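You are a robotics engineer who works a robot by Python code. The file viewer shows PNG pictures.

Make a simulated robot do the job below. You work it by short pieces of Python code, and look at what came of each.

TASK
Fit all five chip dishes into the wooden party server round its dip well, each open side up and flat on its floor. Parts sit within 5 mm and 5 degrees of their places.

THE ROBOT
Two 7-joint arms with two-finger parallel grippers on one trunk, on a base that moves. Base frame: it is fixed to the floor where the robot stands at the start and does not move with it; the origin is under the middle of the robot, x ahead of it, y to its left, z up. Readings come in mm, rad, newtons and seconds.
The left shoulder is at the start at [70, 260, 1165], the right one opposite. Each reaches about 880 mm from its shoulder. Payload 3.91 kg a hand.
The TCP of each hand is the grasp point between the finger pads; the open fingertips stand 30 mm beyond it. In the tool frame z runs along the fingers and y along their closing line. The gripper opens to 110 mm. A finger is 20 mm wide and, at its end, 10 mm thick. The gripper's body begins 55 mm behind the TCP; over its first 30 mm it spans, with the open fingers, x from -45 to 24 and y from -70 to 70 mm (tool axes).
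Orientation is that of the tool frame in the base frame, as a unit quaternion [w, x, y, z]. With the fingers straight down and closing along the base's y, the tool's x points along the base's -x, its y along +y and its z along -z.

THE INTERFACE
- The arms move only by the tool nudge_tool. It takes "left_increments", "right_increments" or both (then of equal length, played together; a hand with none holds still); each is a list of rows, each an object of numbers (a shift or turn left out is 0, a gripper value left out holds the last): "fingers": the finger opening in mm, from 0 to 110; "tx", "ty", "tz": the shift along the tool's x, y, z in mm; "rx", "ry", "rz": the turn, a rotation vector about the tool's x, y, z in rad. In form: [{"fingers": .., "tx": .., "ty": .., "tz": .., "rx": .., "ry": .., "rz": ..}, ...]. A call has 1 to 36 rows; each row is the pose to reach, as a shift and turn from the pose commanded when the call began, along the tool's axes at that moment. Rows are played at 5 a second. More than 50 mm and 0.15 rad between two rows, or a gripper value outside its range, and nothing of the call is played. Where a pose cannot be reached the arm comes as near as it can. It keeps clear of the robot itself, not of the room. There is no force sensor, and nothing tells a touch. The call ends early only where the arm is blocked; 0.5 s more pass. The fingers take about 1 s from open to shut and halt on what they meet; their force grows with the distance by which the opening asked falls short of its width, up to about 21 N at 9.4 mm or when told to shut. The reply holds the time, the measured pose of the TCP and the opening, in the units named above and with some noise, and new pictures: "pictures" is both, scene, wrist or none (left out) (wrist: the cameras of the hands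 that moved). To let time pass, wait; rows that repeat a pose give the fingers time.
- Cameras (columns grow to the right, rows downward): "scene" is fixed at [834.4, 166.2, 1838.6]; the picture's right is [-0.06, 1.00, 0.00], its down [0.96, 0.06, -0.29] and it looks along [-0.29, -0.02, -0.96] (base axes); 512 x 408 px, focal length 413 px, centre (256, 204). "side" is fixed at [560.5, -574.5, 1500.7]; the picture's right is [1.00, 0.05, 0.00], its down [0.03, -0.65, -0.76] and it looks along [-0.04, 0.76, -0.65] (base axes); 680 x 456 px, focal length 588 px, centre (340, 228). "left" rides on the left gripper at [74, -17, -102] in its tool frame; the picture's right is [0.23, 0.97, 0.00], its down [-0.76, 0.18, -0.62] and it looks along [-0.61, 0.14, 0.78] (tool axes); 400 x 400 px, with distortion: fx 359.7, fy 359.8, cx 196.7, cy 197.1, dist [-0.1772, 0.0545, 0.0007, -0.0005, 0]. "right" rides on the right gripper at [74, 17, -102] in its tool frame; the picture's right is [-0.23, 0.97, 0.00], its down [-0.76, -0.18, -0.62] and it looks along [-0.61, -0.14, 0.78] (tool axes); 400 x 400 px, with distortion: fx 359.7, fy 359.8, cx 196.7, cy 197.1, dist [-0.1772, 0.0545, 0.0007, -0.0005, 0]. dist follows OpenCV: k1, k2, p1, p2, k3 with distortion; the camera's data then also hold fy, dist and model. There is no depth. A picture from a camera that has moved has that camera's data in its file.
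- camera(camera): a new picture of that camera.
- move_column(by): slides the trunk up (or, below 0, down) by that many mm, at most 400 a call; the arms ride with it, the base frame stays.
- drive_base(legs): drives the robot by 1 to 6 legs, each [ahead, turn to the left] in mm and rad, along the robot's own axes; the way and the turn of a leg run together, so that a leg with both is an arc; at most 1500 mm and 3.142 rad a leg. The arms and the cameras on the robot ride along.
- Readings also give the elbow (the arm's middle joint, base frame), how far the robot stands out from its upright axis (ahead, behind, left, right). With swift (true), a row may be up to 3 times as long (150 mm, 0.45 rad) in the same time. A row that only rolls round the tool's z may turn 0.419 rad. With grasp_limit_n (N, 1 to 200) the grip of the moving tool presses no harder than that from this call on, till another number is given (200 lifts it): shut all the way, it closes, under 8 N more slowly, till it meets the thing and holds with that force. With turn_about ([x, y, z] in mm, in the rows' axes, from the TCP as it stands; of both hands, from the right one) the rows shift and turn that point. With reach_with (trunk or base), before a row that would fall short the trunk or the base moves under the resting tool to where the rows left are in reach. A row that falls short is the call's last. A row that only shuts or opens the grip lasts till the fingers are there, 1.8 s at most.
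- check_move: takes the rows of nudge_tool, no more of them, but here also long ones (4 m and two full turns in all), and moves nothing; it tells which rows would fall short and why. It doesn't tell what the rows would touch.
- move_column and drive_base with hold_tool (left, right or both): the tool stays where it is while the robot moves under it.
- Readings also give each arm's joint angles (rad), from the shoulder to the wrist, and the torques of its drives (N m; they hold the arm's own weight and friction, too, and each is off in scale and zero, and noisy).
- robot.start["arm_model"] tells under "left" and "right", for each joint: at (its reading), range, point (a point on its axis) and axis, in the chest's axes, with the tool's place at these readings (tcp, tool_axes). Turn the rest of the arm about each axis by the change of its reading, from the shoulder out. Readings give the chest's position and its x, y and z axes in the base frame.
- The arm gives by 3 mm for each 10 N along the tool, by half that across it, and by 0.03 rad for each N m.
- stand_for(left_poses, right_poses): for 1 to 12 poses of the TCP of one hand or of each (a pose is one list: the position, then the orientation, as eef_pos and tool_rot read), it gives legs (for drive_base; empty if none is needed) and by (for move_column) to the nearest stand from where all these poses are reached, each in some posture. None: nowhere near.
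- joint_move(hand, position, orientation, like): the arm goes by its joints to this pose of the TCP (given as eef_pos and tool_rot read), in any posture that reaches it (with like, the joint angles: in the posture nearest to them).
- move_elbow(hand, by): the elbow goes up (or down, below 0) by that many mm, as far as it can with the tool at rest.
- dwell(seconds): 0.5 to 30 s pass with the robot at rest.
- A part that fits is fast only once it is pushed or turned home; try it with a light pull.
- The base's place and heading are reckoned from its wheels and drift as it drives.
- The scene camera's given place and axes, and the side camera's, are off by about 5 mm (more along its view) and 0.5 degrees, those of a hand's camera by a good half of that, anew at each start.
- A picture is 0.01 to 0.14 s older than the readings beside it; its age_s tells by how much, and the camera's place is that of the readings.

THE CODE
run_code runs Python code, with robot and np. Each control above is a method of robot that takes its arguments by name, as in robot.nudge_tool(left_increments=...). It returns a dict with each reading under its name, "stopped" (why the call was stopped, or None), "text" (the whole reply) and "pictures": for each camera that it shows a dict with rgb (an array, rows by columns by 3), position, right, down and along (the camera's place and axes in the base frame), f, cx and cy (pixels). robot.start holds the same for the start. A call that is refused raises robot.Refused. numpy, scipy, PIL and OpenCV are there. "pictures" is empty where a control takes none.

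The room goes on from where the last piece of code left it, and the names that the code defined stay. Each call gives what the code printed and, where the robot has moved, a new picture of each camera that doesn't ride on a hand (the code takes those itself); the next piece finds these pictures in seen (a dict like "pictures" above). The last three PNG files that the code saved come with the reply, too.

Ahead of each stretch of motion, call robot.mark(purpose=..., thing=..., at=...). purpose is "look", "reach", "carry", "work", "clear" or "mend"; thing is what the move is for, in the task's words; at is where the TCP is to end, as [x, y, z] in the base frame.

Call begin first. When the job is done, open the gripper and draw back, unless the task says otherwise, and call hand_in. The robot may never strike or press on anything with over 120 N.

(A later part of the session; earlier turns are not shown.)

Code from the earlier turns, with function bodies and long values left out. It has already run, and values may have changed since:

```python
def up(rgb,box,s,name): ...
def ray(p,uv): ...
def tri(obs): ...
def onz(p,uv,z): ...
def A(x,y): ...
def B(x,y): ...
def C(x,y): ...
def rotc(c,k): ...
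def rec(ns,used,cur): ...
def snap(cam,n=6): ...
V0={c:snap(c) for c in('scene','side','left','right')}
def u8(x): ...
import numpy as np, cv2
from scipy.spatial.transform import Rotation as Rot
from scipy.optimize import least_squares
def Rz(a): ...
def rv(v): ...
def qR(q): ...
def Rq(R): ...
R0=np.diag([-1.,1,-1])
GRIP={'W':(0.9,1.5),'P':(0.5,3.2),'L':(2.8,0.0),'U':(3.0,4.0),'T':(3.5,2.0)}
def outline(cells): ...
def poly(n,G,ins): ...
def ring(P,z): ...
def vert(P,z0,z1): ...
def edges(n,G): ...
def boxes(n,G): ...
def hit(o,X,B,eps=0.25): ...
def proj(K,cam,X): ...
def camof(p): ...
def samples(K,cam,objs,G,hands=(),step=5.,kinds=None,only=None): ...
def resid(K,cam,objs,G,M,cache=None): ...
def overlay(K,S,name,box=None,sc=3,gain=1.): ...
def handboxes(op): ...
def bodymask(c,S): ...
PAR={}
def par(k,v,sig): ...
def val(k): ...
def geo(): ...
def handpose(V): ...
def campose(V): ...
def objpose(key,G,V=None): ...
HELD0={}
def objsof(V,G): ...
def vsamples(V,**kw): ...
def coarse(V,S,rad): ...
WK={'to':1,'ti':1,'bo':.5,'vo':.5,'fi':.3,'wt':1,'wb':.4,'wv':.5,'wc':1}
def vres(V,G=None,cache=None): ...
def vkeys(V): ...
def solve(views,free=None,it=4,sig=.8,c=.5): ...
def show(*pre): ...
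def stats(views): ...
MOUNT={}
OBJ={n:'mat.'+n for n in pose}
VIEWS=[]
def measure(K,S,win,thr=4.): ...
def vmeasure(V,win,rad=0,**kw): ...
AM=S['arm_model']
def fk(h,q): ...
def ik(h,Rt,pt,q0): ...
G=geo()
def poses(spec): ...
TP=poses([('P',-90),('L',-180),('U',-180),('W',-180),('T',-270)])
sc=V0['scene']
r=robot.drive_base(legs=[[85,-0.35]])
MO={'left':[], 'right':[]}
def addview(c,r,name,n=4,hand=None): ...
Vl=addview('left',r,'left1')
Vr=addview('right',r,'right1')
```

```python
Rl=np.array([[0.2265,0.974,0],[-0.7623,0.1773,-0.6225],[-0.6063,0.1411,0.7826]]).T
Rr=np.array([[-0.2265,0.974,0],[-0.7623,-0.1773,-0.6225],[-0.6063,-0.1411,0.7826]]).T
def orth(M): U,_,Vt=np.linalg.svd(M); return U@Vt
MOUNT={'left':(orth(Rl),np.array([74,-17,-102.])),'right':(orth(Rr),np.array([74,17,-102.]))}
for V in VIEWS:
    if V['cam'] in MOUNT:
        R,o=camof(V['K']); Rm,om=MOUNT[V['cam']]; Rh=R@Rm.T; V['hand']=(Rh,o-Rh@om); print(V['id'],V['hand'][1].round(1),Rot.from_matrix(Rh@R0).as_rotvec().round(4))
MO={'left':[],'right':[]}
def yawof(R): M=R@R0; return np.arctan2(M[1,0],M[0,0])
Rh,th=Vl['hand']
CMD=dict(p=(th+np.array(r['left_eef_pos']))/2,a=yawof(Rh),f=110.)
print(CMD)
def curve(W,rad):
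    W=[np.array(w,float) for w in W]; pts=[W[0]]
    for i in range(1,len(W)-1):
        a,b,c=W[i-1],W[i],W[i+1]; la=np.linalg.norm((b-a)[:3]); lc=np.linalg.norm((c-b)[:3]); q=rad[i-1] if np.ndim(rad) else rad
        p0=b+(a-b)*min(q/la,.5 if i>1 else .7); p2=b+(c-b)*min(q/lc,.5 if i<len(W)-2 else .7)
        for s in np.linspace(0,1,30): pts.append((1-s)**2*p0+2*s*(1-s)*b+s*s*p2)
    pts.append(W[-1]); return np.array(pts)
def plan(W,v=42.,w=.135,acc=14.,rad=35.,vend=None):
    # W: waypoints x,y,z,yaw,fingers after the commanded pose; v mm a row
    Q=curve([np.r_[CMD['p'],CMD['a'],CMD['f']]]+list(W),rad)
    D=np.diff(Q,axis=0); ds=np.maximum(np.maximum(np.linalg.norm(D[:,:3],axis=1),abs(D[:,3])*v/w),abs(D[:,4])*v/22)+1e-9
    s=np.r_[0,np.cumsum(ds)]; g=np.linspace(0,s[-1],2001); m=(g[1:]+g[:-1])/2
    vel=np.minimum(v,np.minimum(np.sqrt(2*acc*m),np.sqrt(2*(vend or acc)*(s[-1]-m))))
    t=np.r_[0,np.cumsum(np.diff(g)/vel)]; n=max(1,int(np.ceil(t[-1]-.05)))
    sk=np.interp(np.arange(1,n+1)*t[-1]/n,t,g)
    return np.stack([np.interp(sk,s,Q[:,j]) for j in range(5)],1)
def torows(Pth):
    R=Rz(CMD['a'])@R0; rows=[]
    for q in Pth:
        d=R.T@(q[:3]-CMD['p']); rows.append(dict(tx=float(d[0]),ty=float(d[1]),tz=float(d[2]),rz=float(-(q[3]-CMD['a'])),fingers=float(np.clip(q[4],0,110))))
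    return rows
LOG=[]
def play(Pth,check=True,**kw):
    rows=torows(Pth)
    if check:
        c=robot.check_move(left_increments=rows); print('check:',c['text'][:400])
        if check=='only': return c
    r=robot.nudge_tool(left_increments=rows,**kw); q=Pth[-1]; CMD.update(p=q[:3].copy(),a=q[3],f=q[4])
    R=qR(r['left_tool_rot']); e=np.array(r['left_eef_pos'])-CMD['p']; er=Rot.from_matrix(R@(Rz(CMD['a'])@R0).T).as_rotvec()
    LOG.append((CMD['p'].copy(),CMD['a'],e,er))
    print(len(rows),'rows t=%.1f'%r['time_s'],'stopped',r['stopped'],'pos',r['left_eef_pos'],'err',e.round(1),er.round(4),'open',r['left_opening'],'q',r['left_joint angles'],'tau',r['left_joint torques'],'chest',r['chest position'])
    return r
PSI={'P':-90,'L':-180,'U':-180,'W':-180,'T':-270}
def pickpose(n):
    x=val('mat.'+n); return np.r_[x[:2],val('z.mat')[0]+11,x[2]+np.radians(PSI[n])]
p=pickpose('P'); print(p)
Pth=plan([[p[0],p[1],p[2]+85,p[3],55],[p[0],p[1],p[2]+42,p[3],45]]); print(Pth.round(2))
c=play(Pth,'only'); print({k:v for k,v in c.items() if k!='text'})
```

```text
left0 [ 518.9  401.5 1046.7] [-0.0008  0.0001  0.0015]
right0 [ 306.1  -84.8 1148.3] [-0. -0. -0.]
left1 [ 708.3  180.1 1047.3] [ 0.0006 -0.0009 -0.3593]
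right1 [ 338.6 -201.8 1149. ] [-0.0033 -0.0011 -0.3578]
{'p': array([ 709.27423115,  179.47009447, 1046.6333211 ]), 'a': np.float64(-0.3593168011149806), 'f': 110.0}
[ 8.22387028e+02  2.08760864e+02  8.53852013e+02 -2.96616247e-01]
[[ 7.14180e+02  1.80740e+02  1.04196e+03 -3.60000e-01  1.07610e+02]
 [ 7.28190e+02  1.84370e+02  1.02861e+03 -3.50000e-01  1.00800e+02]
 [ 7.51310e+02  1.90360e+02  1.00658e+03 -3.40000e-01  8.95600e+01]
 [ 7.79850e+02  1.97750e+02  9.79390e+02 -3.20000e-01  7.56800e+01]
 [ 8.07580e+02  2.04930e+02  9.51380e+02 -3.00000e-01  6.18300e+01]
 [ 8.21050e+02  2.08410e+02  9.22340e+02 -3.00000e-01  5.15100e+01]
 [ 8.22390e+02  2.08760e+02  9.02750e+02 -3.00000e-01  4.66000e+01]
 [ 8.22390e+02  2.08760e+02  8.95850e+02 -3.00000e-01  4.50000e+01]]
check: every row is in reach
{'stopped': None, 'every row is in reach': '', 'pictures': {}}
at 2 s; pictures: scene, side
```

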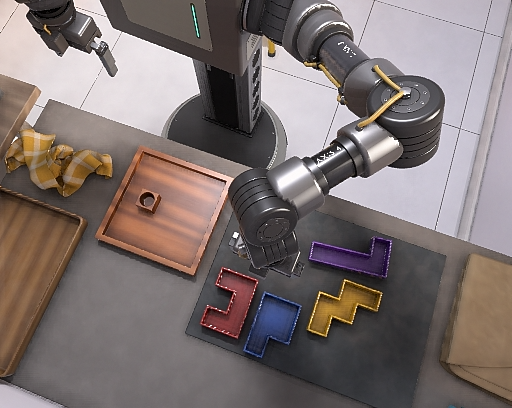

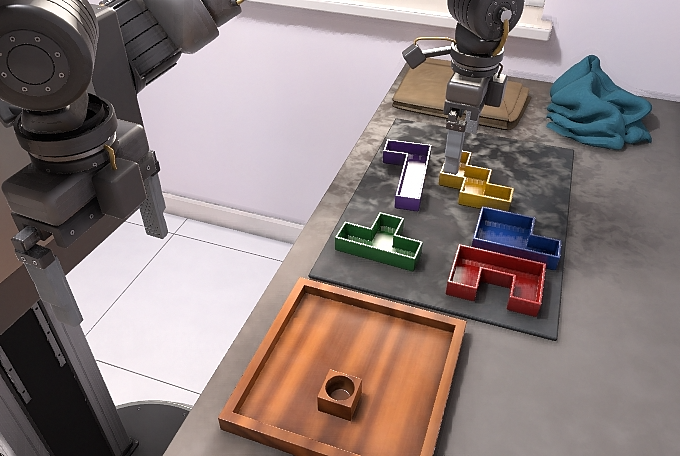

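```python
CMD['a']=-0.357
Pth=plan([[p[0],p[1],p[2]+85,p[3],55],[p[0],p[1],p[2]+42,p[3],45]])
robot.mark(purpose='reach',thing='blue chip dish',at=[float(x) for x in p[:3]])
r=play(Pth,False)
V=addview('left',r,'P.hover')
for k in PAR:
    if k.startswith('h.'): PAR[k]['s']=np.array([.7,.7,.7,.0018,.0018,.0018])
vmeasure(V,3,rad=10);solve(VIEWS,c=1.5,it=3)
for win in(3,2,1.5):
    for V_ in VIEWS: vmeasure(V_,win)
    solve(VIEWS,it=3)
stats(VIEWS);show('G','cam.left','z','tray','mat','h.P','bias');print(MO)
def fing(V,op=None):
    Rh,th=handpose(V); h=(op or V['op'])/2
    F=np.array([[x,y*(h+t),z] for y in(-1,1) for x in(-10,10) for t in(0,10) for z in(30,20,10,0,-10)])
    return [dict(uv=proj(V['K'],campose(V),F@Rh.T+th),kind='f')]
overlay(V['K'],vsamples(V)+fing(V),'a.png',(0,0,400,300),4);
```

```text
8 rows t=4.7 stopped None pos [822.0, 206.6, 895.4] err [-0.4 -2.2 -0.5] [-0.002   0.0003 -0.0024] open 44.8 q [1.822, 0.66, -2.251, 1.087, -1.187, 0.414, 2.07] tau [18.18, -3.89, 6.49, -4.19, 0.05, 0.09, 0.21] chest [82.7, -14.4, 1163.7]
P.hover shift [0. 4.]
scene0 1232 med|r| 0.06; side0 1503 med|r| 0.06; left0 412 med|r| 0.08; right0 371 med|r| 0.13; left1 673 med|r| 0.10; right1 220 med|r| 0.15; P.hover 470 med|r| 0.13; 
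G.p [48.02] +- [0.168]
G.g [0.96] +- [0.072]
G.t [3.5] +- [0.093]
G.h [28.08] +- [0.269]
G.tf [2.13] +- [0.407]
G.ao [134.81] +- [0.47]
G.ai [120.85] +- [0.425]
G.hr [16.8] +- [0.706]
G.ht [26.96] +- [0.583]
G.aw [23.26] +- [0.223]
G.hw [14.09] +- [0.378]
G.rw [18.71] +- [0.211]
bias.scene [0.046] +- [0.061]
bias.side [0.0595] +- [0.059]
cam.left [0.4168, -0.5012, 0.8809, -0.0037, 0.0004, -0.0063] +- [1.822, 1.8, 2.402, 0.002, 0.002, 0.002]
bias.left [0.3857] +- [0.062]
bias.right [0.0273] +- [0.285]
z.tray [829.93] +- [2.513]
z.mat [841.93] +- [2.494]
tray.0 [553.5752, -80.3159, -0.301] +- [1.841, 1.743, 0.003]
mat.T [599.5445, 194.2545, 1.2303] +- [2.011, 1.807, 0.006]
mat.U [787.2449, 124.7565, -0.2972] +- [2.136, 1.822, 0.003]
mat.L [665.4096, 399.4872, 1.3875] +- [2.288, 2.125, 0.003]
mat.P [824.1194, 209.3717, 1.2733] +- [2.258, 1.919, 0.003]
mat.W [761.8167, 377.832, 1.2775] +- [2.359, 2.121, 0.003]
h.P.hover [-0.9283, 0.0637, -0.3831, 0.0002, 0.0005, -0.0] +- [0.551, 0.541, 0.545, 0.001, 0.002, 0.001]
{'left': [array([ 7.39973750e+01, -1.46550072e+01, -1.02593271e+02, -7.96170908e-04,
        2.82204739e-03,  5.92600640e-04])], 'right': []}
at 5 s; pictures: scene, side, a.png
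```

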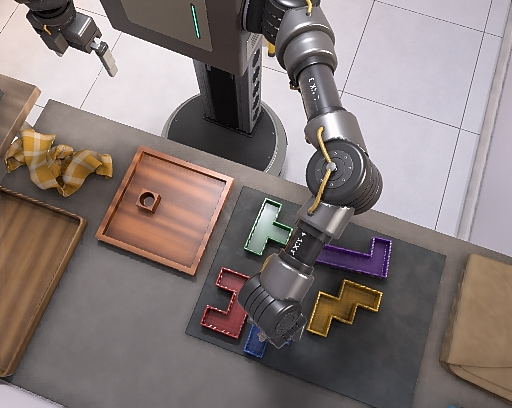

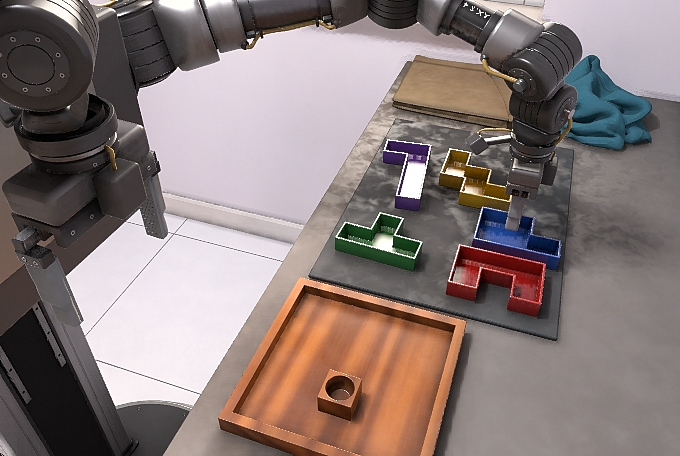

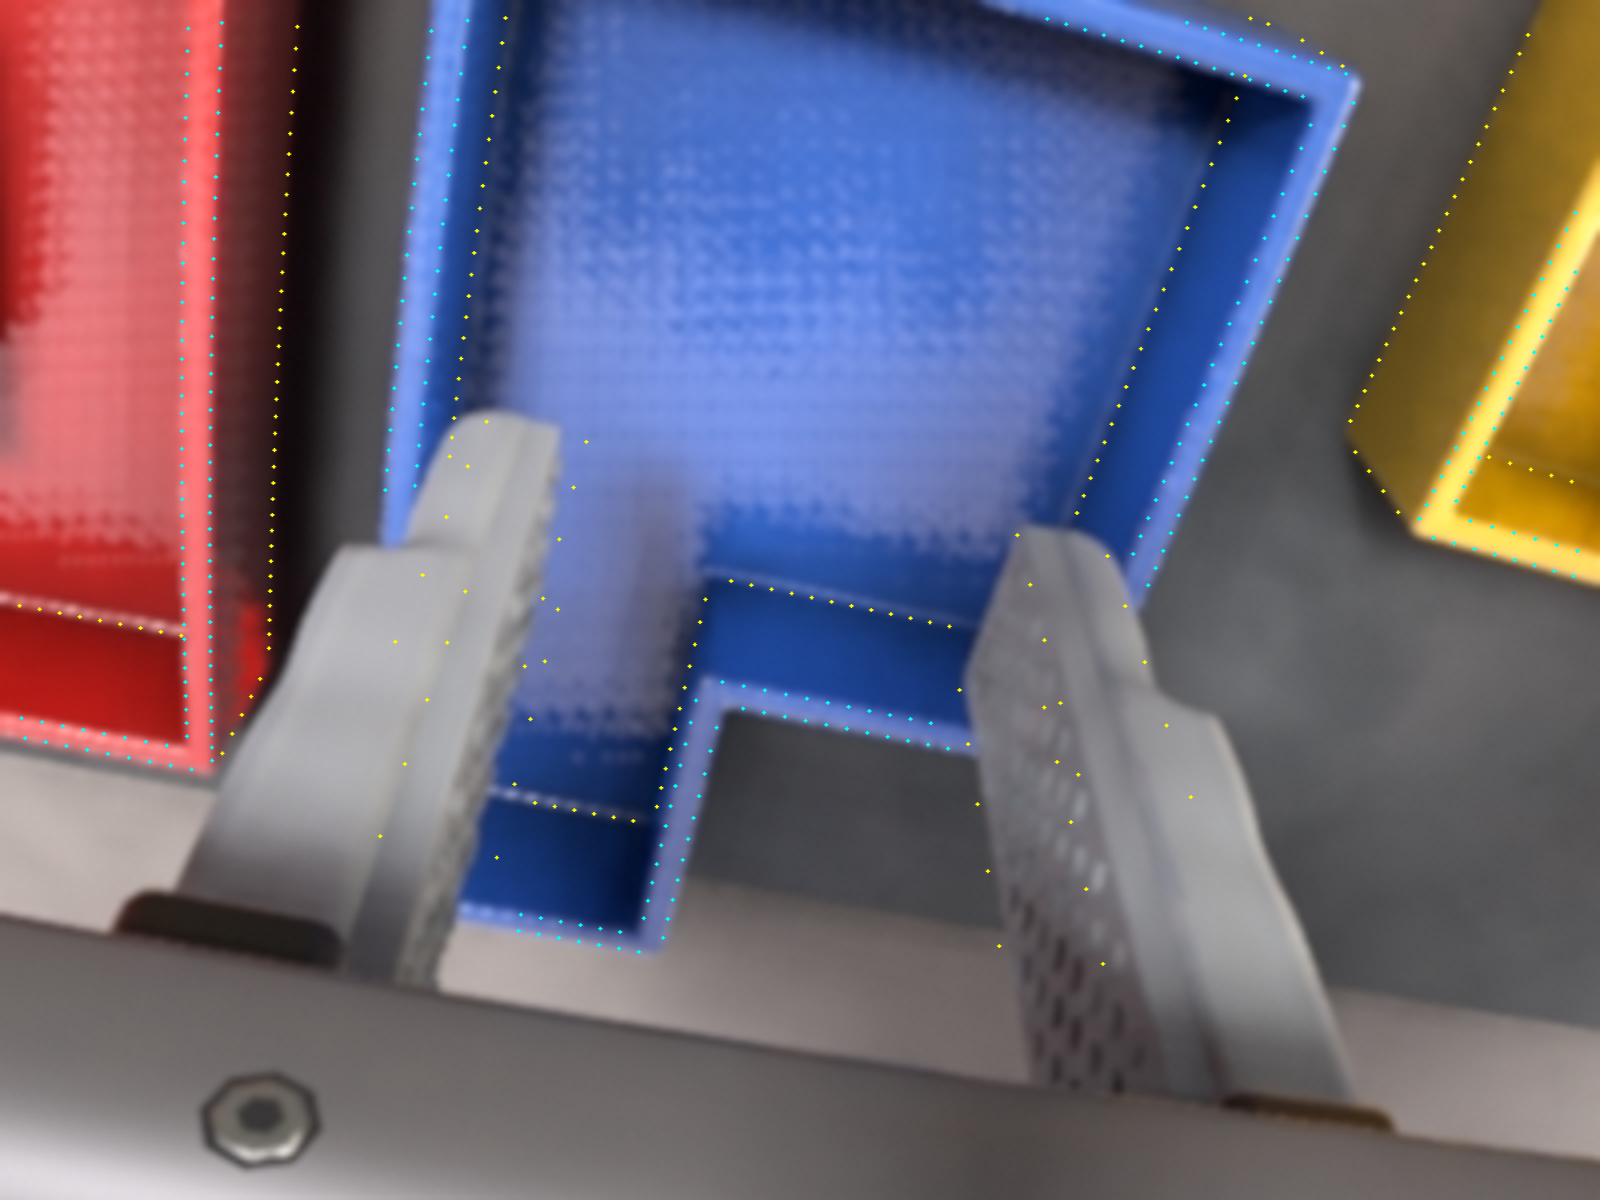

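```python
lib4=r'''
_edges=edges if '_edges' not in globals() else _edges
def edges(n,G):
    if n!='hand': return _edges(n,G)
    h=G['op']/2+G['fo']; w=G['fw']; E=[];F=[]
    for s in(-1,1):
        E+=[[[w,s*h,30],[-w,s*h,30]],[[-w,s*h,30],[-w,s*h,-15]]]
        F+=[[[w,s*h,30],[w,s*h,-15]],[[w,s*h,30],[w,s*(h+4.5),30]]]
    return {'fe':np.array(E,float),'ff':np.array(F,float)}
WK.update(fe=.6,ff=.3)
def fmeasure(V,win,sh=(0,0)):
    G=geo();G['op']=V['op'];R,t=handpose(V);cam=campose(V);S=[]
    for kind,E in edges('hand',G).items():
        ei=np.repeat(np.arange(4),8); s=np.tile((np.arange(8)+1)/9,4)
        D=(E[ei,1]-E[ei,0]); X=(E[ei,0]+D*s[:,None])@R.T+t; uv=proj(V['K'],cam,X); d=proj(V['K'],cam,X+D@R.T*.01)-uv; d/=np.linalg.norm(d,axis=1)[:,None]
        ok=(uv[:,0]>5)&(uv[:,0]<394)
        if V['op']<70 and V['cam']=='left': ok&=~((ei==0)&(kind=='ff'))
        S.append(dict(n='hand',kind=kind,ei=ei[ok],s=s[ok],uv=uv[ok]+sh,nrm=np.c_[-d[:,1],d[:,0]][ok]))
    S=bodymask(V['cam'],S); M=measure(V['K'],S,win)
    for s in M: s['w']=s['w']*WK[s['kind']]
    V['F']=M; return S
def vres(V,G=None,cache=None):
    G=G or geo(); cam=campose(V)
    r=resid(V['K'],cam,objsof(V,G),G,V['M'],cache)+V['sg']*val('bias.'+V['cam'])[0]
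    if V.get('F'):
        G=dict(G,op=V['op']); r=np.r_[r,resid(V['K'],cam,{'hand':handpose(V)},G,V['F'],cache)]
    return r
'''
open('lib4.py','w').write(lib4); exec(lib4)
par('G.fo',0,2);par('G.fw',10,.5)
byid=lambda i:[V for V in VIEWS if V['id']==i][0]
# rough corners first
def f(x):
    out=[]
    for i,pts in (('left0',np.array([(175,275),(174,408),(979,447),(929,550)])/3-.5),('P.hover',np.array([(559,428),(np.nan,np.nan),(1019,527),(967,672)])/4-.5)):
        V=byid(i); h=V['op']/2+x[6]; F=np.array([[a*x[7],y*h,30] for y in(-1,1) for a in(1,-1)]); R,o=MOUNT['left']
        out+=list(np.nan_to_num(proj(V['K'],(R@rv(x[3:6]),o+R@x[:3]),F)-pts).ravel()/.7)
    return np.r_[out,x[:3]/[3,3,5],(x[3:6]-val('cam.left')[3:])/.003,x[6]/2,(x[7]-10)/.5]
s_=least_squares(f,np.r_[np.zeros(7),10]);print(s_.x.round(3),s_.fun.round(1))
```

```text
[ 1.450e+00  5.130e-01  2.282e+00 -4.000e-03 -1.000e-03 -2.000e-03
  1.319e+00  9.626e+00] [ 0.   0.4 -0.3 -2.5  0.4 -0.8 -1.2  0.1  0.6  0.6  0.   0.   0.8  0.1
 -0.5  2.2  0.5  0.2  0.5 -0.1 -0.5  1.5  0.7 -0.7]
at 5 s; pictures: none, as the robot has not moved
```

```python
FV=[byid('left0'),byid('left1'),byid('P.hover')]
keep=val('cam.left').copy(); PAR['cam.left']['v'][:]=s_.x[:6]; PAR['G.fo']['v'][:]=s_.x[6]; PAR['G.fw']['v'][:]=s_.x[7]
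for V in FV: fmeasure(V,3)
PAR['cam.left']['v'][:]=keep
solve(VIEWS,c=5,it=3);solve(VIEWS,c=1,it=3)
for win in(2,1.5):
    for V_ in VIEWS: vmeasure(V_,win)
    for V in FV: fmeasure(V,2.5)
    solve(VIEWS,it=3)
stats(VIEWS);show('G','cam.left','z','tray','mat','h.P','h.left')
for V in FV:
    G_=dict(geo(),op=V['op']);print(V['id'],[(s['kind'],e,round(float(np.mean((resid(V['K'],campose(V),{'hand':handpose(V)},G_,[s])/s['w'])[s['ei']==e])),2)) for s in V['F'] for e in np.unique(s['ei'])])
V=byid('P.hover');overlay(V['K'],vsamples(V)+fmeasure(V,2.5),'a.png',(60,60,360,280),5);
V=byid('left1');overlay(V['K'],vsamples(V)+fmeasure(V,2.5),'b.png',(0,60,400,300),4);
```

```text
scene0 1231 med|r| 0.06; side0 1504 med|r| 0.06; left0 478 med|r| 0.08; right0 369 med|r| 0.13; left1 731 med|r| 0.11; right1 217 med|r| 0.15; P.hover 508 med|r| 0.13; 
G.p [48.11] +- [0.151]
G.g [0.95] +- [0.071]
G.t [3.51] +- [0.094]
G.h [28.14] +- [0.268]
G.tf [2.16] +- [0.406]
G.ao [135.1] +- [0.424]
G.ai [121.1] +- [0.384]
G.hr [16.84] +- [0.706]
G.ht [27.05] +- [0.584]
G.aw [23.29] +- [0.224]
G.hw [14.1] +- [0.385]
G.rw [18.76] +- [0.216]
cam.left [1.3301, 0.4316, 4.097, -0.0042, -0.0008, -0.0026] +- [0.319, 0.291, 0.584, 0.002, 0.002, 0.001]
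z.tray [827.46] +- [1.107]
z.mat [839.52] +- [1.046]
tray.0 [555.2611, -79.5786, -0.3041] +- [0.857, 1.035, 0.002]
mat.T [602.2233, 195.4333, 1.2272] +- [0.683, 0.674, 0.006]
mat.U [790.0575, 125.1345, -0.3004] +- [0.692, 0.561, 0.002]
mat.L [668.9215, 400.8733, 1.384] +- [0.741, 0.856, 0.003]
mat.P [827.3365, 209.7958, 1.2698] +- [0.754, 0.533, 0.002]
mat.W [765.5039, 378.8589, 1.2743] +- [0.762, 0.787, 0.003]
h.left0 [0.0218, 0.1439, 0.4683, -0.0002, -0.0002, -0.0] +- [0.644, 0.643, 0.513, 0.002, 0.002, 0.002]
h.left1 [0.5886, -0.1092, 0.1292, -0.0012, -0.0003, 0.0012] +- [0.516, 0.513, 0.478, 0.001, 0.002, 0.001]
h.P.hover [-0.7616, -0.1306, -0.5426, -0.0003, 0.0004, 0.0002] +- [0.539, 0.526, 0.527, 0.001, 0.002, 0.001]
G.fo [0.71] +- [0.187]
G.fw [9.73] +- [0.126]
left0 [('fe', np.int64(0), 0.01), ('fe', np.int64(1), 0.35), ('fe', np.int64(2), -0.26), ('fe', np.int64(3), 0.01), ('ff', np.int64(0), -0.93), ('ff', np.int64(1), 0.85), ('ff', np.int64(2), -0.22), ('ff', np.int64(3), -0.24)]
left1 [('fe', np.int64(0), -0.27), ('fe', np.int64(1), -0.45), ('fe', np.int64(2), -0.09), ('fe', np.int64(3), 0.18), ('ff', np.int64(0), -0.08), ('ff', np.int64(1), 0.85), ('ff', np.int64(2), 0.5), ('ff', np.int64(3), 0.52)]
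P.hover [('fe', np.int64(0), 0.1), ('fe', np.int64(1), 0.55), ('fe', np.int64(2), -0.1), ('fe', np.int64(3), 0.18), ('ff', np.int64(1), 0.39), ('ff', np.int64(2), 0.54), ('ff', np.int64(3), 0.22)]
at 5 s; pictures: a.png, b.png
```

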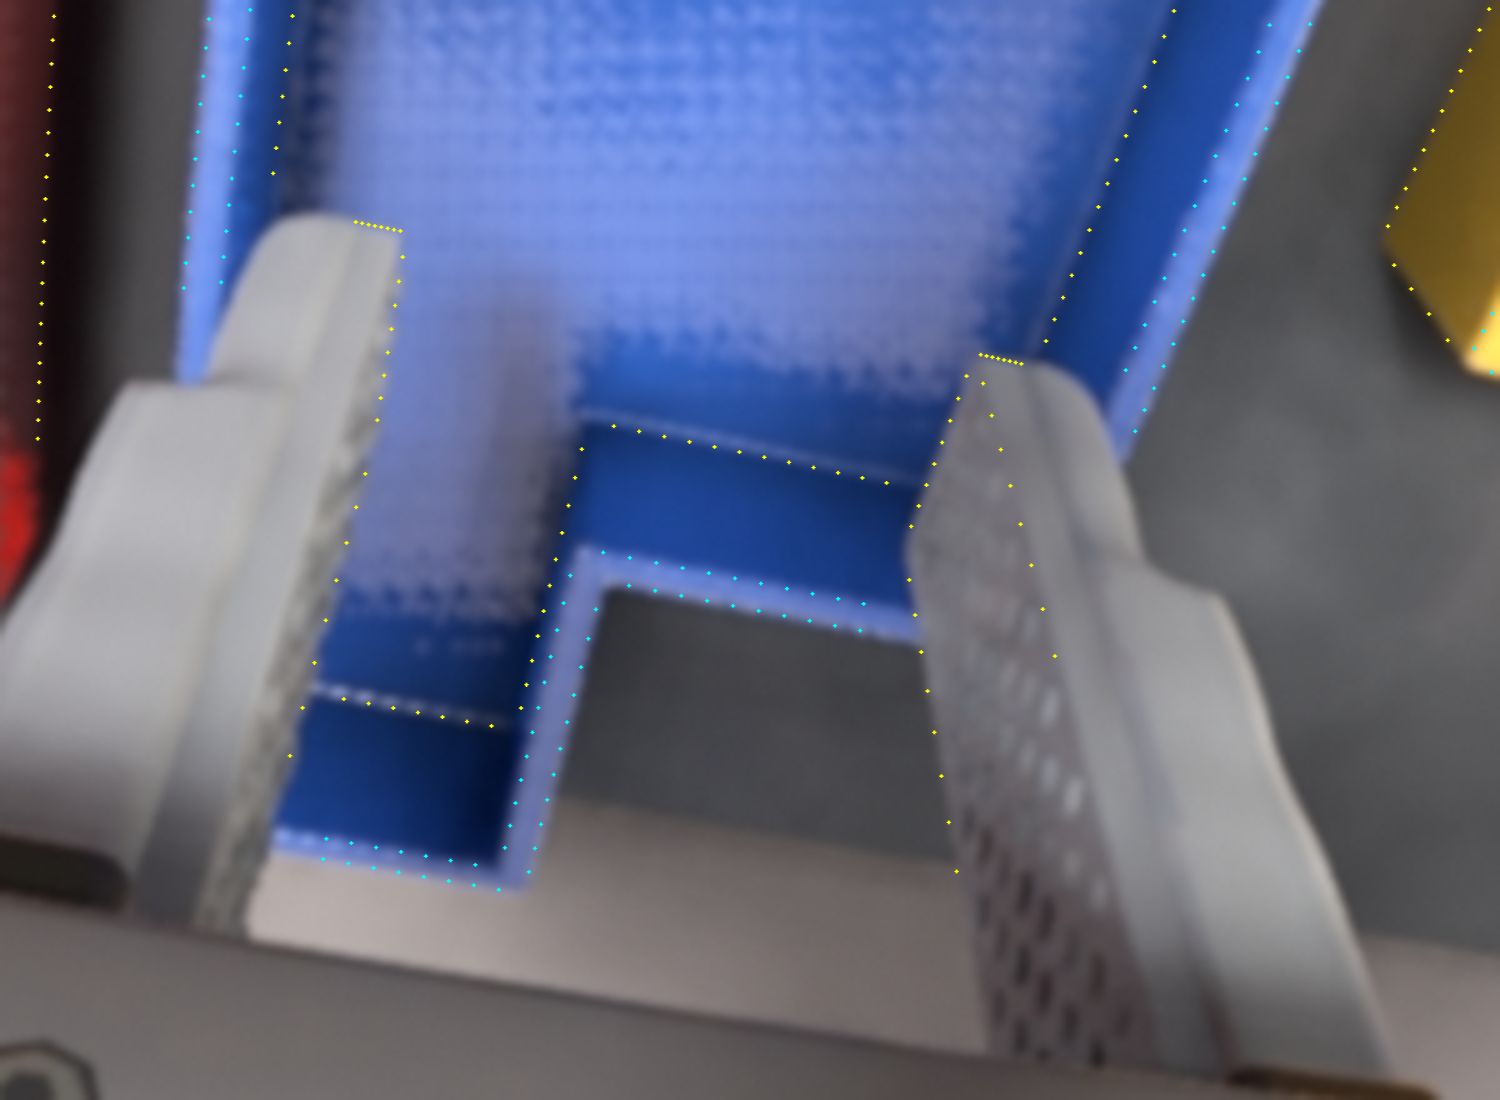

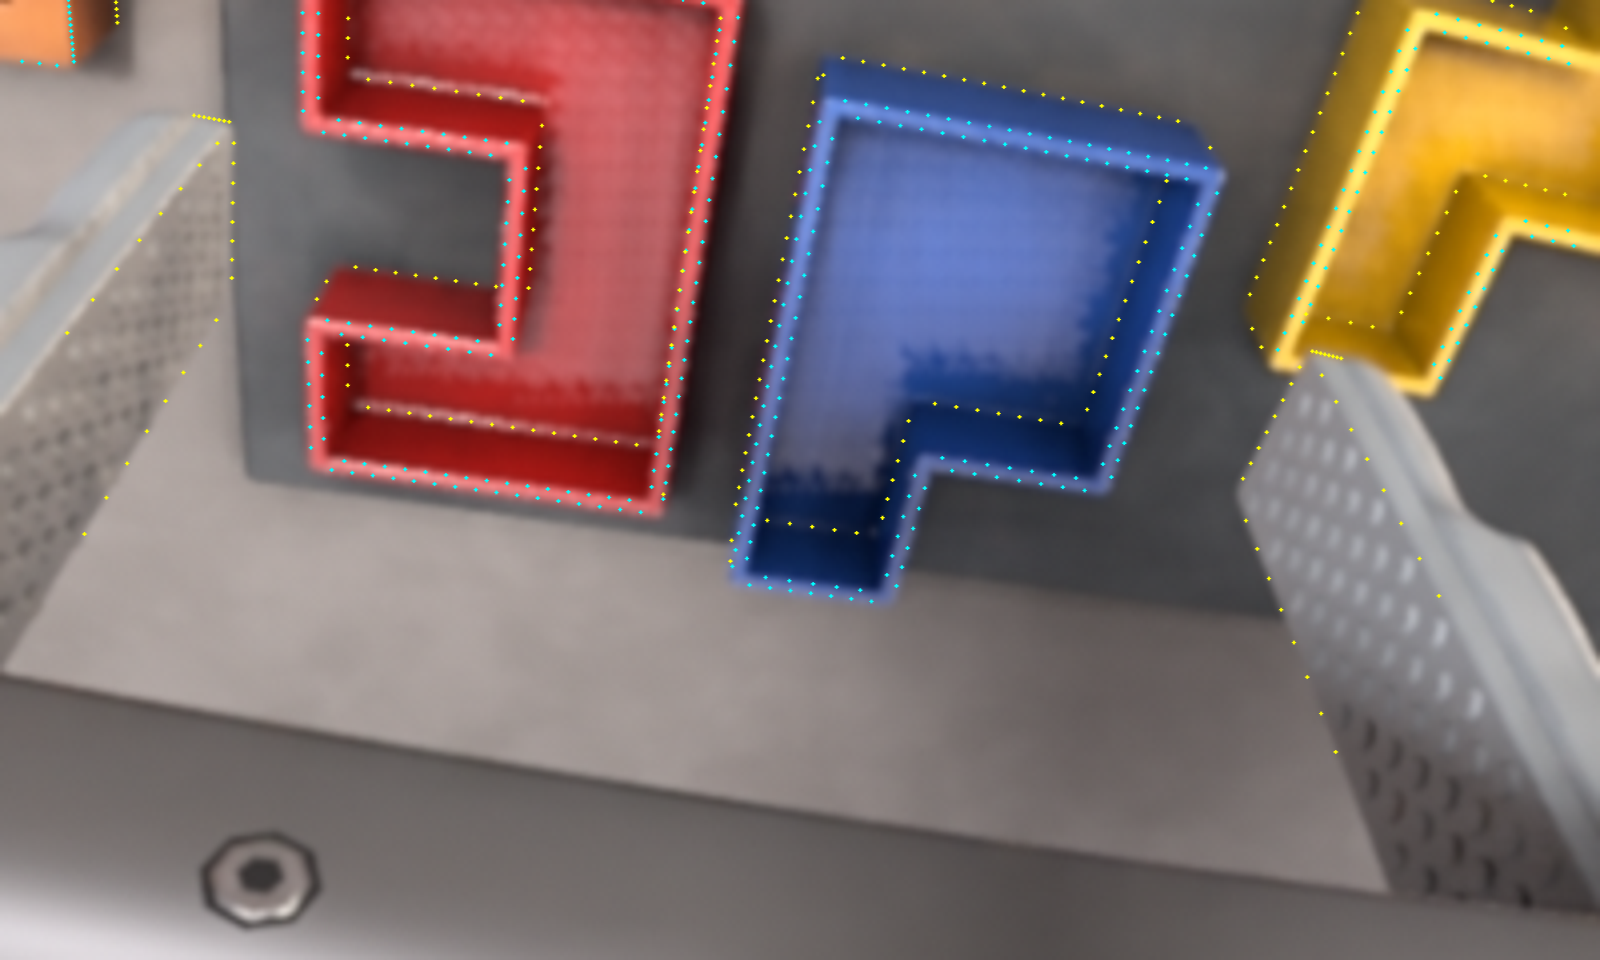

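```python
def tooly(V,uv,x):
    Rh,th=handpose(V);R,o=campose(V);K=dict(V['K']);Rt=Rh.T@R;K.update(position=(o-th)@Rh,right=Rt[:,0],down=Rt[:,1],along=Rt[:,2])
    o,d=ray(K,uv);return o+d*(x-o[0])/d[0]
V=byid('P.hover')
for q in((1080,385),(1110,420),(1143,555),(1225,597),(1270,740)): print(tooly(V,np.array(q)/5+60-.5,8).round(1))
def anchor(V):
    R,t=handpose(V); print('anchor',(t-CMD['p']).round(2),round(((yawof(R)-CMD['a']+np.pi)%(2*np.pi))-np.pi,4))
    CMD['p']=t.copy(); CMD['a']+=((yawof(R)-CMD['a']+np.pi)%(2*np.pi))-np.pi
anchor(V)
p=pickpose('P');print(p,CMD)
Pth=plan([[p[0],p[1],p[2]+22,p[3],52],[*p,58]],v=20,acc=10,rad=12)
Pth=np.vstack([Pth,[*p,66],[*p,76]]);print(Pth.round(2))
robot.mark(purpose='reach',thing='blue chip dish',at=[float(x) for x in p[:3]])
r=play(Pth)
V=addview('left',r,'P.grip');overlay(V['K'],vsamples(V),'a.png',(0,0,400,300),4);
```

```text
[ 8.  33.3 32.2]
[ 8.  35.  27.1]
[ 8.  33.6  7.3]
[ 8.  39.3  3.9]
[  8.   38.4 -12.1]
anchor [-0.35  0.3  -0.35] -0.0009
[ 8.27336486e+02  2.09795816e+02  8.50518988e+02 -3.01022607e-01] {'p': array([822.03845843, 209.06528463, 895.5056873 ]), 'a': np.float64(-0.2975490374947991), 'f': np.float64(45.0)}
[[ 8.2288e+02  2.0918e+02  8.9184e+02 -3.0000e-01  4.6120e+01]
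 [ 8.2529e+02  2.0951e+02  8.8119e+02 -3.0000e-01  4.9350e+01]
 [ 8.2723e+02  2.0978e+02  8.6521e+02 -3.0000e-01  5.3980e+01]
 [ 8.2734e+02  2.0980e+02  8.5428e+02 -3.0000e-01  5.6970e+01]
 [ 8.2734e+02  2.0980e+02  8.5052e+02 -3.0000e-01  5.8000e+01]
 [ 8.2734e+02  2.0980e+02  8.5052e+02 -3.0000e-01  6.6000e+01]
 [ 8.2734e+02  2.0980e+02  8.5052e+02 -3.0000e-01  7.6000e+01]]
check: every row is in reach
7 rows t=11.0 stopped None pos [828.0, 207.6, 849.1] err [ 0.7 -2.2 -1.4] [-0.0014  0.0043 -0.    ] open 67.6 q [1.684, 0.639, -2.183, 0.974, -1.159, 0.377, 2.016] tau [18.5, -0.46, 6.51, -3.29, -0.02, 0.02, 0.19] chest [83.2, -14.8, 1168.4]
at 11 s; pictures: scene, side, a.png
```

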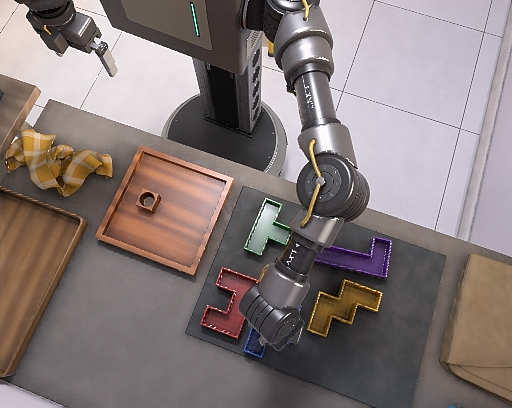

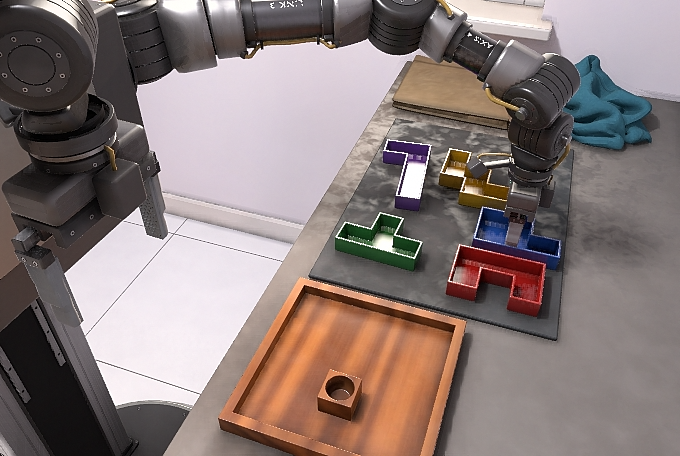

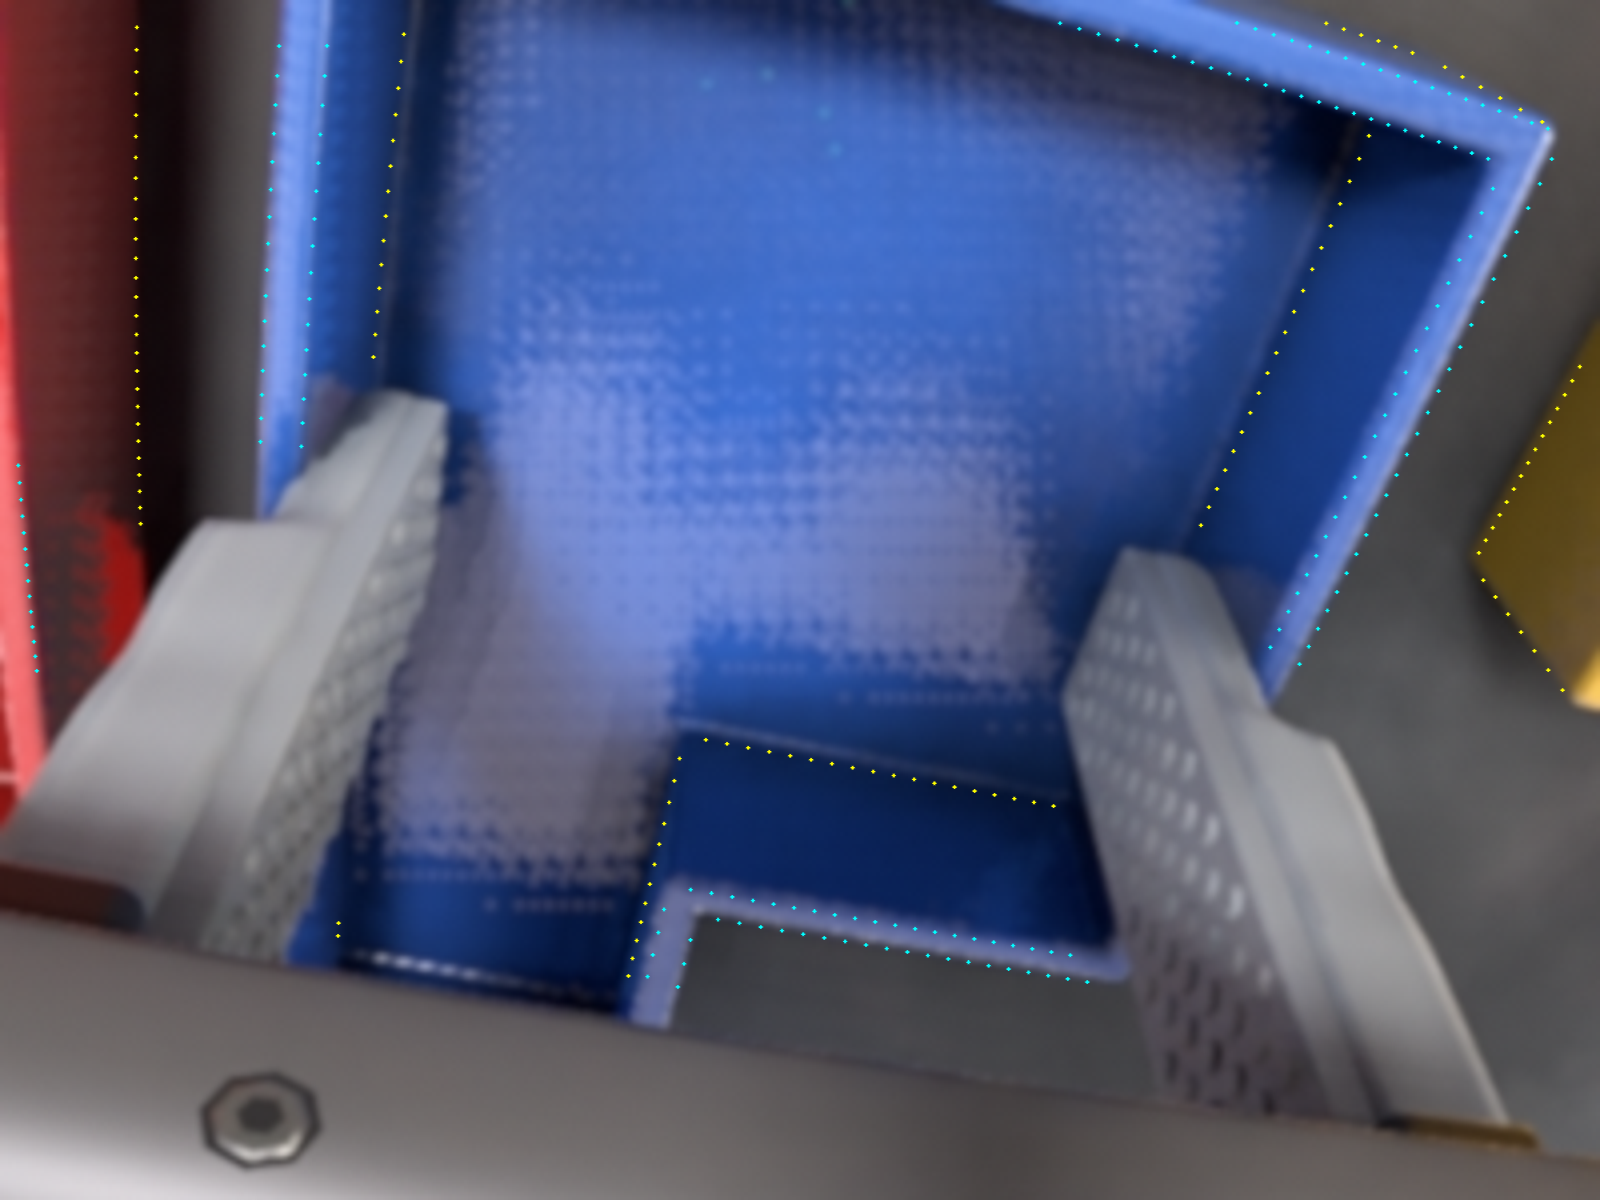

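```python
lib5=r'''
def handpose(V):
    R,t=V['hand']; d=val('h.'+V.get('hid',V['id'])); R=rv(d[3:])@R; t=t+d[:3]
    b=val('base.%d'%V['ep']); c=np.array([200.,0,0]); Q=Rz(b[2])
    return Q@R,Q@(t-c)+c+np.r_[b[:2],b[3]]
def vkeys(V):
    k=[a for a in PAR if a[:2] in('G.','z.')]+['cam.'+V['cam'],'bias.'+V['cam']]+list(V['objs'].values())
    if 'hand' in V: k+=['h.'+V.get('hid',V['id']),'base.%d'%V['ep']]
    return k
def armballs(r):
    B=[]; A=np.array(r['chest axes']).T; c=np.array(r['chest position'])
    for h in('left','right'):
        R,t,pt=fk(h,np.array(r[h+'_joint angles'])); pt=pt@A.T+c
        for i,j,rad in((1,3,85),(3,4,75),(4,5,70),(5,6,62)):
            for s in np.linspace(0,1,8): B.append(np.r_[pt[i]+(pt[j]-pt[i])*s,rad])
    return np.array(B)
def vsamples(V,**kw):
    G=geo(); hands=[(*handpose(V),V['op'])] if 'hand' in V else []; fixed=V['cam'] in('scene','side')
    if fixed: kw.setdefault('step',3.)
    S=bodymask(V['cam'],samples(V['K'],campose(V),objsof(V,G),G,hands,**kw))
    if fixed and 'hand' in V:
        R,t=handpose(V); B=np.array([[[-28,-64,-140],[28,64,-50]],[[-48,-22,-140],[0,22,-60]],[[20,-45,-150],[100,12,-85]]],float); Rc,o=campose(V); out=[]; AB=armballs(V['read'])
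        for s in S:
            d=np.c_[(s['uv']-[V['K']['cx'],V['K']['cy']])/V['K']['f'],np.ones(len(s['uv']))]@Rc.T; d/=np.linalg.norm(d,axis=1)[:,None]
            X=o+d*((830-o[2])/d[:,2])[:,None]; ok=~hit((o-t)@R,(X-t)@R,B)
            ok&=(np.linalg.norm(np.cross(d[:,None],(AB[:,:3]-o)[None]),axis=2)>AB[:,3]).all(1)
            if ok.any(): out.append({k:(x[ok] if isinstance(x,np.ndarray) else x) for k,x in s.items()})
        S=out
    return S
'''
open('lib5.py','w').write(lib5); exec(lib5)
def hold(n,tag=''):
    k='held.'+n+tag; HELD0[k]=R0@Rz(-np.radians(PSI[n])); par(k,[0,0,11,0,0,0],np.array([3,1,3,.01,.03,.01])); OBJ[n]=k; return k
def look(r,name,cams=('left','side','scene')):
    Vs=[addview(c,r,name+'.'+c) for c in cams]; V=Vs[0]
    # fuse the two readings of the hand's pose
    R1,t1=V['hand']; R2=qR(r['left_tool_rot']); t2=np.array(r['left_eef_pos'])
    H=(rv(.5*Rot.from_matrix(R2@R1.T).as_rotvec())@R1,(t1+t2)/2)
    for W in Vs: W['hand']=H; W['hid']=V['id']
    PAR['h.'+V['id']]['s']=np.array([.6,.6,.6,.0014,.0014,.0014])
    return Vs
def refit(new,wins=(4,3,2,1.5),allv=True):
    for win in wins:
        for V in new: vmeasure(V,win if V['cam']=='left' else min(win,2))
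        solve(VIEWS,free=['h.','held','in.','mat','tray','z.','cam'],it=2,c=.5 if win<3 else 1.5)
    if allv: solve(VIEWS,it=2)
    stats(new)
Vg=byid('P.grip'); k=hold('P','.0'); Vg['objs']['P']=k; refit([Vg]); show('held','h.P.grip','G.t','G.g','G.h')
def putpose(n,V,off=(0,0,0)):
    # hand position and yaw that put the held dish on its place (the hand keeps its tilt)
    G=geo(); Rh,th=handpose(V); Rd,td=objpose(OBJ[n],G,V); Rt,tt=objpose(OBJ['tray'],G)
    ad=np.arctan2(Rd[1,0]-Rd[0,1],Rd[0,0]+Rd[1,1]); da=(val(OBJ['tray'])[2]+off[2]-ad+np.pi)%(2*np.pi)-np.pi
    goal=tt+Rt@np.r_[(np.array(GRIP[n])-2)*G['p']+off[:2],-G['hr']]
    bot=td+Rd@[0,0,-G['h']]
    return np.r_[goal-Rz(da)@(bot-th),CMD['a']+da]
anchor(Vg); q=putpose('P',Vg); print(q,np.degrees(q[3]))
p=np.r_[CMD['p'],CMD['a']]
Pth=plan([[*p[:2],p[2]+70,p[3],76],[*q[:2],q[2]+70,q[3],76],[*q[:2],q[2]+27,q[3],76]],rad=32,acc=12);print(Pth.round(2))
play(Pth,'only');
```

```text
P.grip 308 med|r| 0.12; 
G.g [0.94] +- [0.062]
G.t [3.53] +- [0.063]
G.h [28.22] +- [0.213]
G.tf [1.96] +- [0.332]
G.hr [16.85] +- [0.706]
G.ht [27.05] +- [0.581]
G.hw [14.11] +- [0.384]
h.P.grip [0.2292, 0.0839, 0.2564, 0.0001, 0.0, -0.0001] +- [0.401, 0.372, 0.397, 0.001, 0.001, 0.001]
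held.P.0 [0.6522, -0.1265, 10.853, -0.0023, -0.0045, 0.0024] +- [0.348, 0.133, 0.609, 0.005, 0.003, 0.003]
anchor [ 0.69 -0.18 -0.8 ] 0.0017
[503.26545235  -3.78535925 849.32539896  -1.87251456] -107.28718144662321
[[ 8.2802e+02  2.0961e+02  8.5651e+02 -3.0000e-01  7.6000e+01]
 [ 8.2802e+02  2.0961e+02  8.7523e+02 -3.0000e-01  7.6000e+01]
 [ 8.2509e+02  2.0768e+02  9.0538e+02 -3.1000e-01  7.6000e+01]
 [ 7.9957e+02  1.9091e+02  9.1968e+02 -4.4000e-01  7.6000e+01]
 [ 7.7176e+02  1.7264e+02  9.1965e+02 -5.7000e-01  7.6000e+01]
 [ 7.4395e+02  1.5437e+02  9.1962e+02 -7.1000e-01  7.6000e+01]
 [ 7.1614e+02  1.3609e+02  9.1958e+02 -8.4000e-01  7.6000e+01]
 [ 6.8833e+02  1.1782e+02  9.1955e+02 -9.8000e-01  7.6000e+01]
 [ 6.6052e+02  9.9550e+01  9.1952e+02 -1.1100e+00  7.6000e+01]
 [ 6.3271e+02  8.1270e+01  9.1948e+02 -1.2500e+00  7.6000e+01]
 [ 6.0490e+02  6.3000e+01  9.1945e+02 -1.3800e+00  7.6000e+01]
 [ 5.7709e+02  4.4730e+01  9.1941e+02 -1.5100e+00  7.6000e+01]
 [ 5.4928e+02  2.6450e+01  9.1938e+02 -1.6500e+00  7.6000e+01]
 [ 5.2224e+02  8.6900e+00  9.1859e+02 -1.7800e+00  7.6000e+01]
 [ 5.0473e+02 -2.8200e+00  9.0166e+02 -1.8700e+00  7.6000e+01]
 [ 5.0327e+02 -3.7900e+00  8.8312e+02 -1.8700e+00  7.6000e+01]
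 [ 5.0327e+02 -3.7900e+00  8.7633e+02 -1.8700e+00  7.6000e+01]]
check: every row is in reach
at 13 s; pictures: scene, side
```

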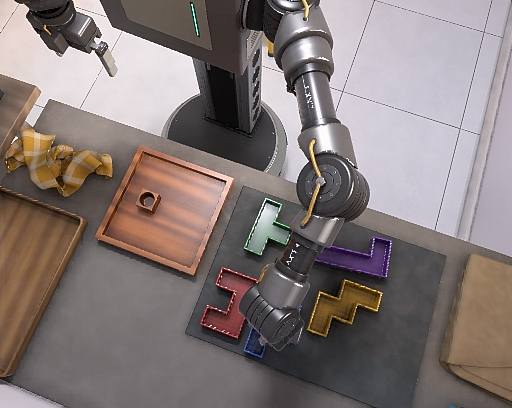

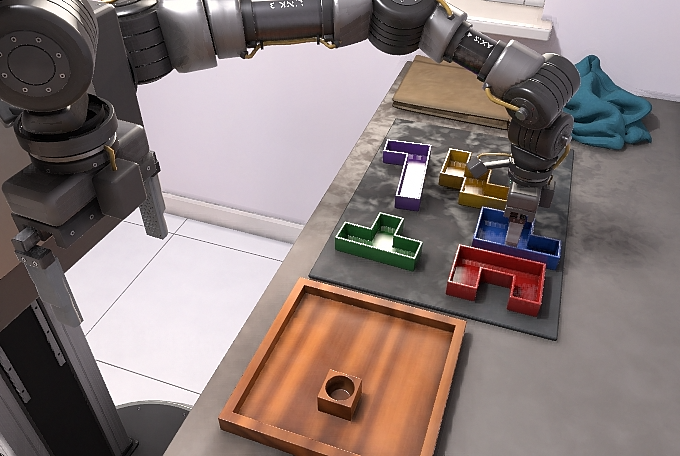

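```python
robot.mark(purpose='carry',thing='blue chip dish',at=[float(x) for x in q[:3]])
r=play(Pth,False)
k=hold('P','.1'); PAR[k]['v'][:]=val('held.P.0'); PAR[k]['m'][:]=val('held.P.0')
Vs=look(r,'P.over'); V=Vs[0]
overlay(V['K'],vsamples(V),'a.png',(0,0,400,300),4);overlay(Vs[1]['K'],vsamples(Vs[1]),'b.png',(200,230,480,456),4);
```

```text
17 rows t=17.0 stopped None pos [501.9, -6.1, 875.5] err [-1.4 -2.3 -0.8] [ 0.0016  0.0012 -0.0037] open 67.6 q [1.791, 0.354, -2.002, 2.267, -1.169, -0.061, 1.909] tau [16.08, 1.0, 8.71, 1.08, 0.1, 0.06, 0.31] chest [83.3, -15.1, 1168.4]
at 17 s; pictures: scene, side, a.png, b.png
```

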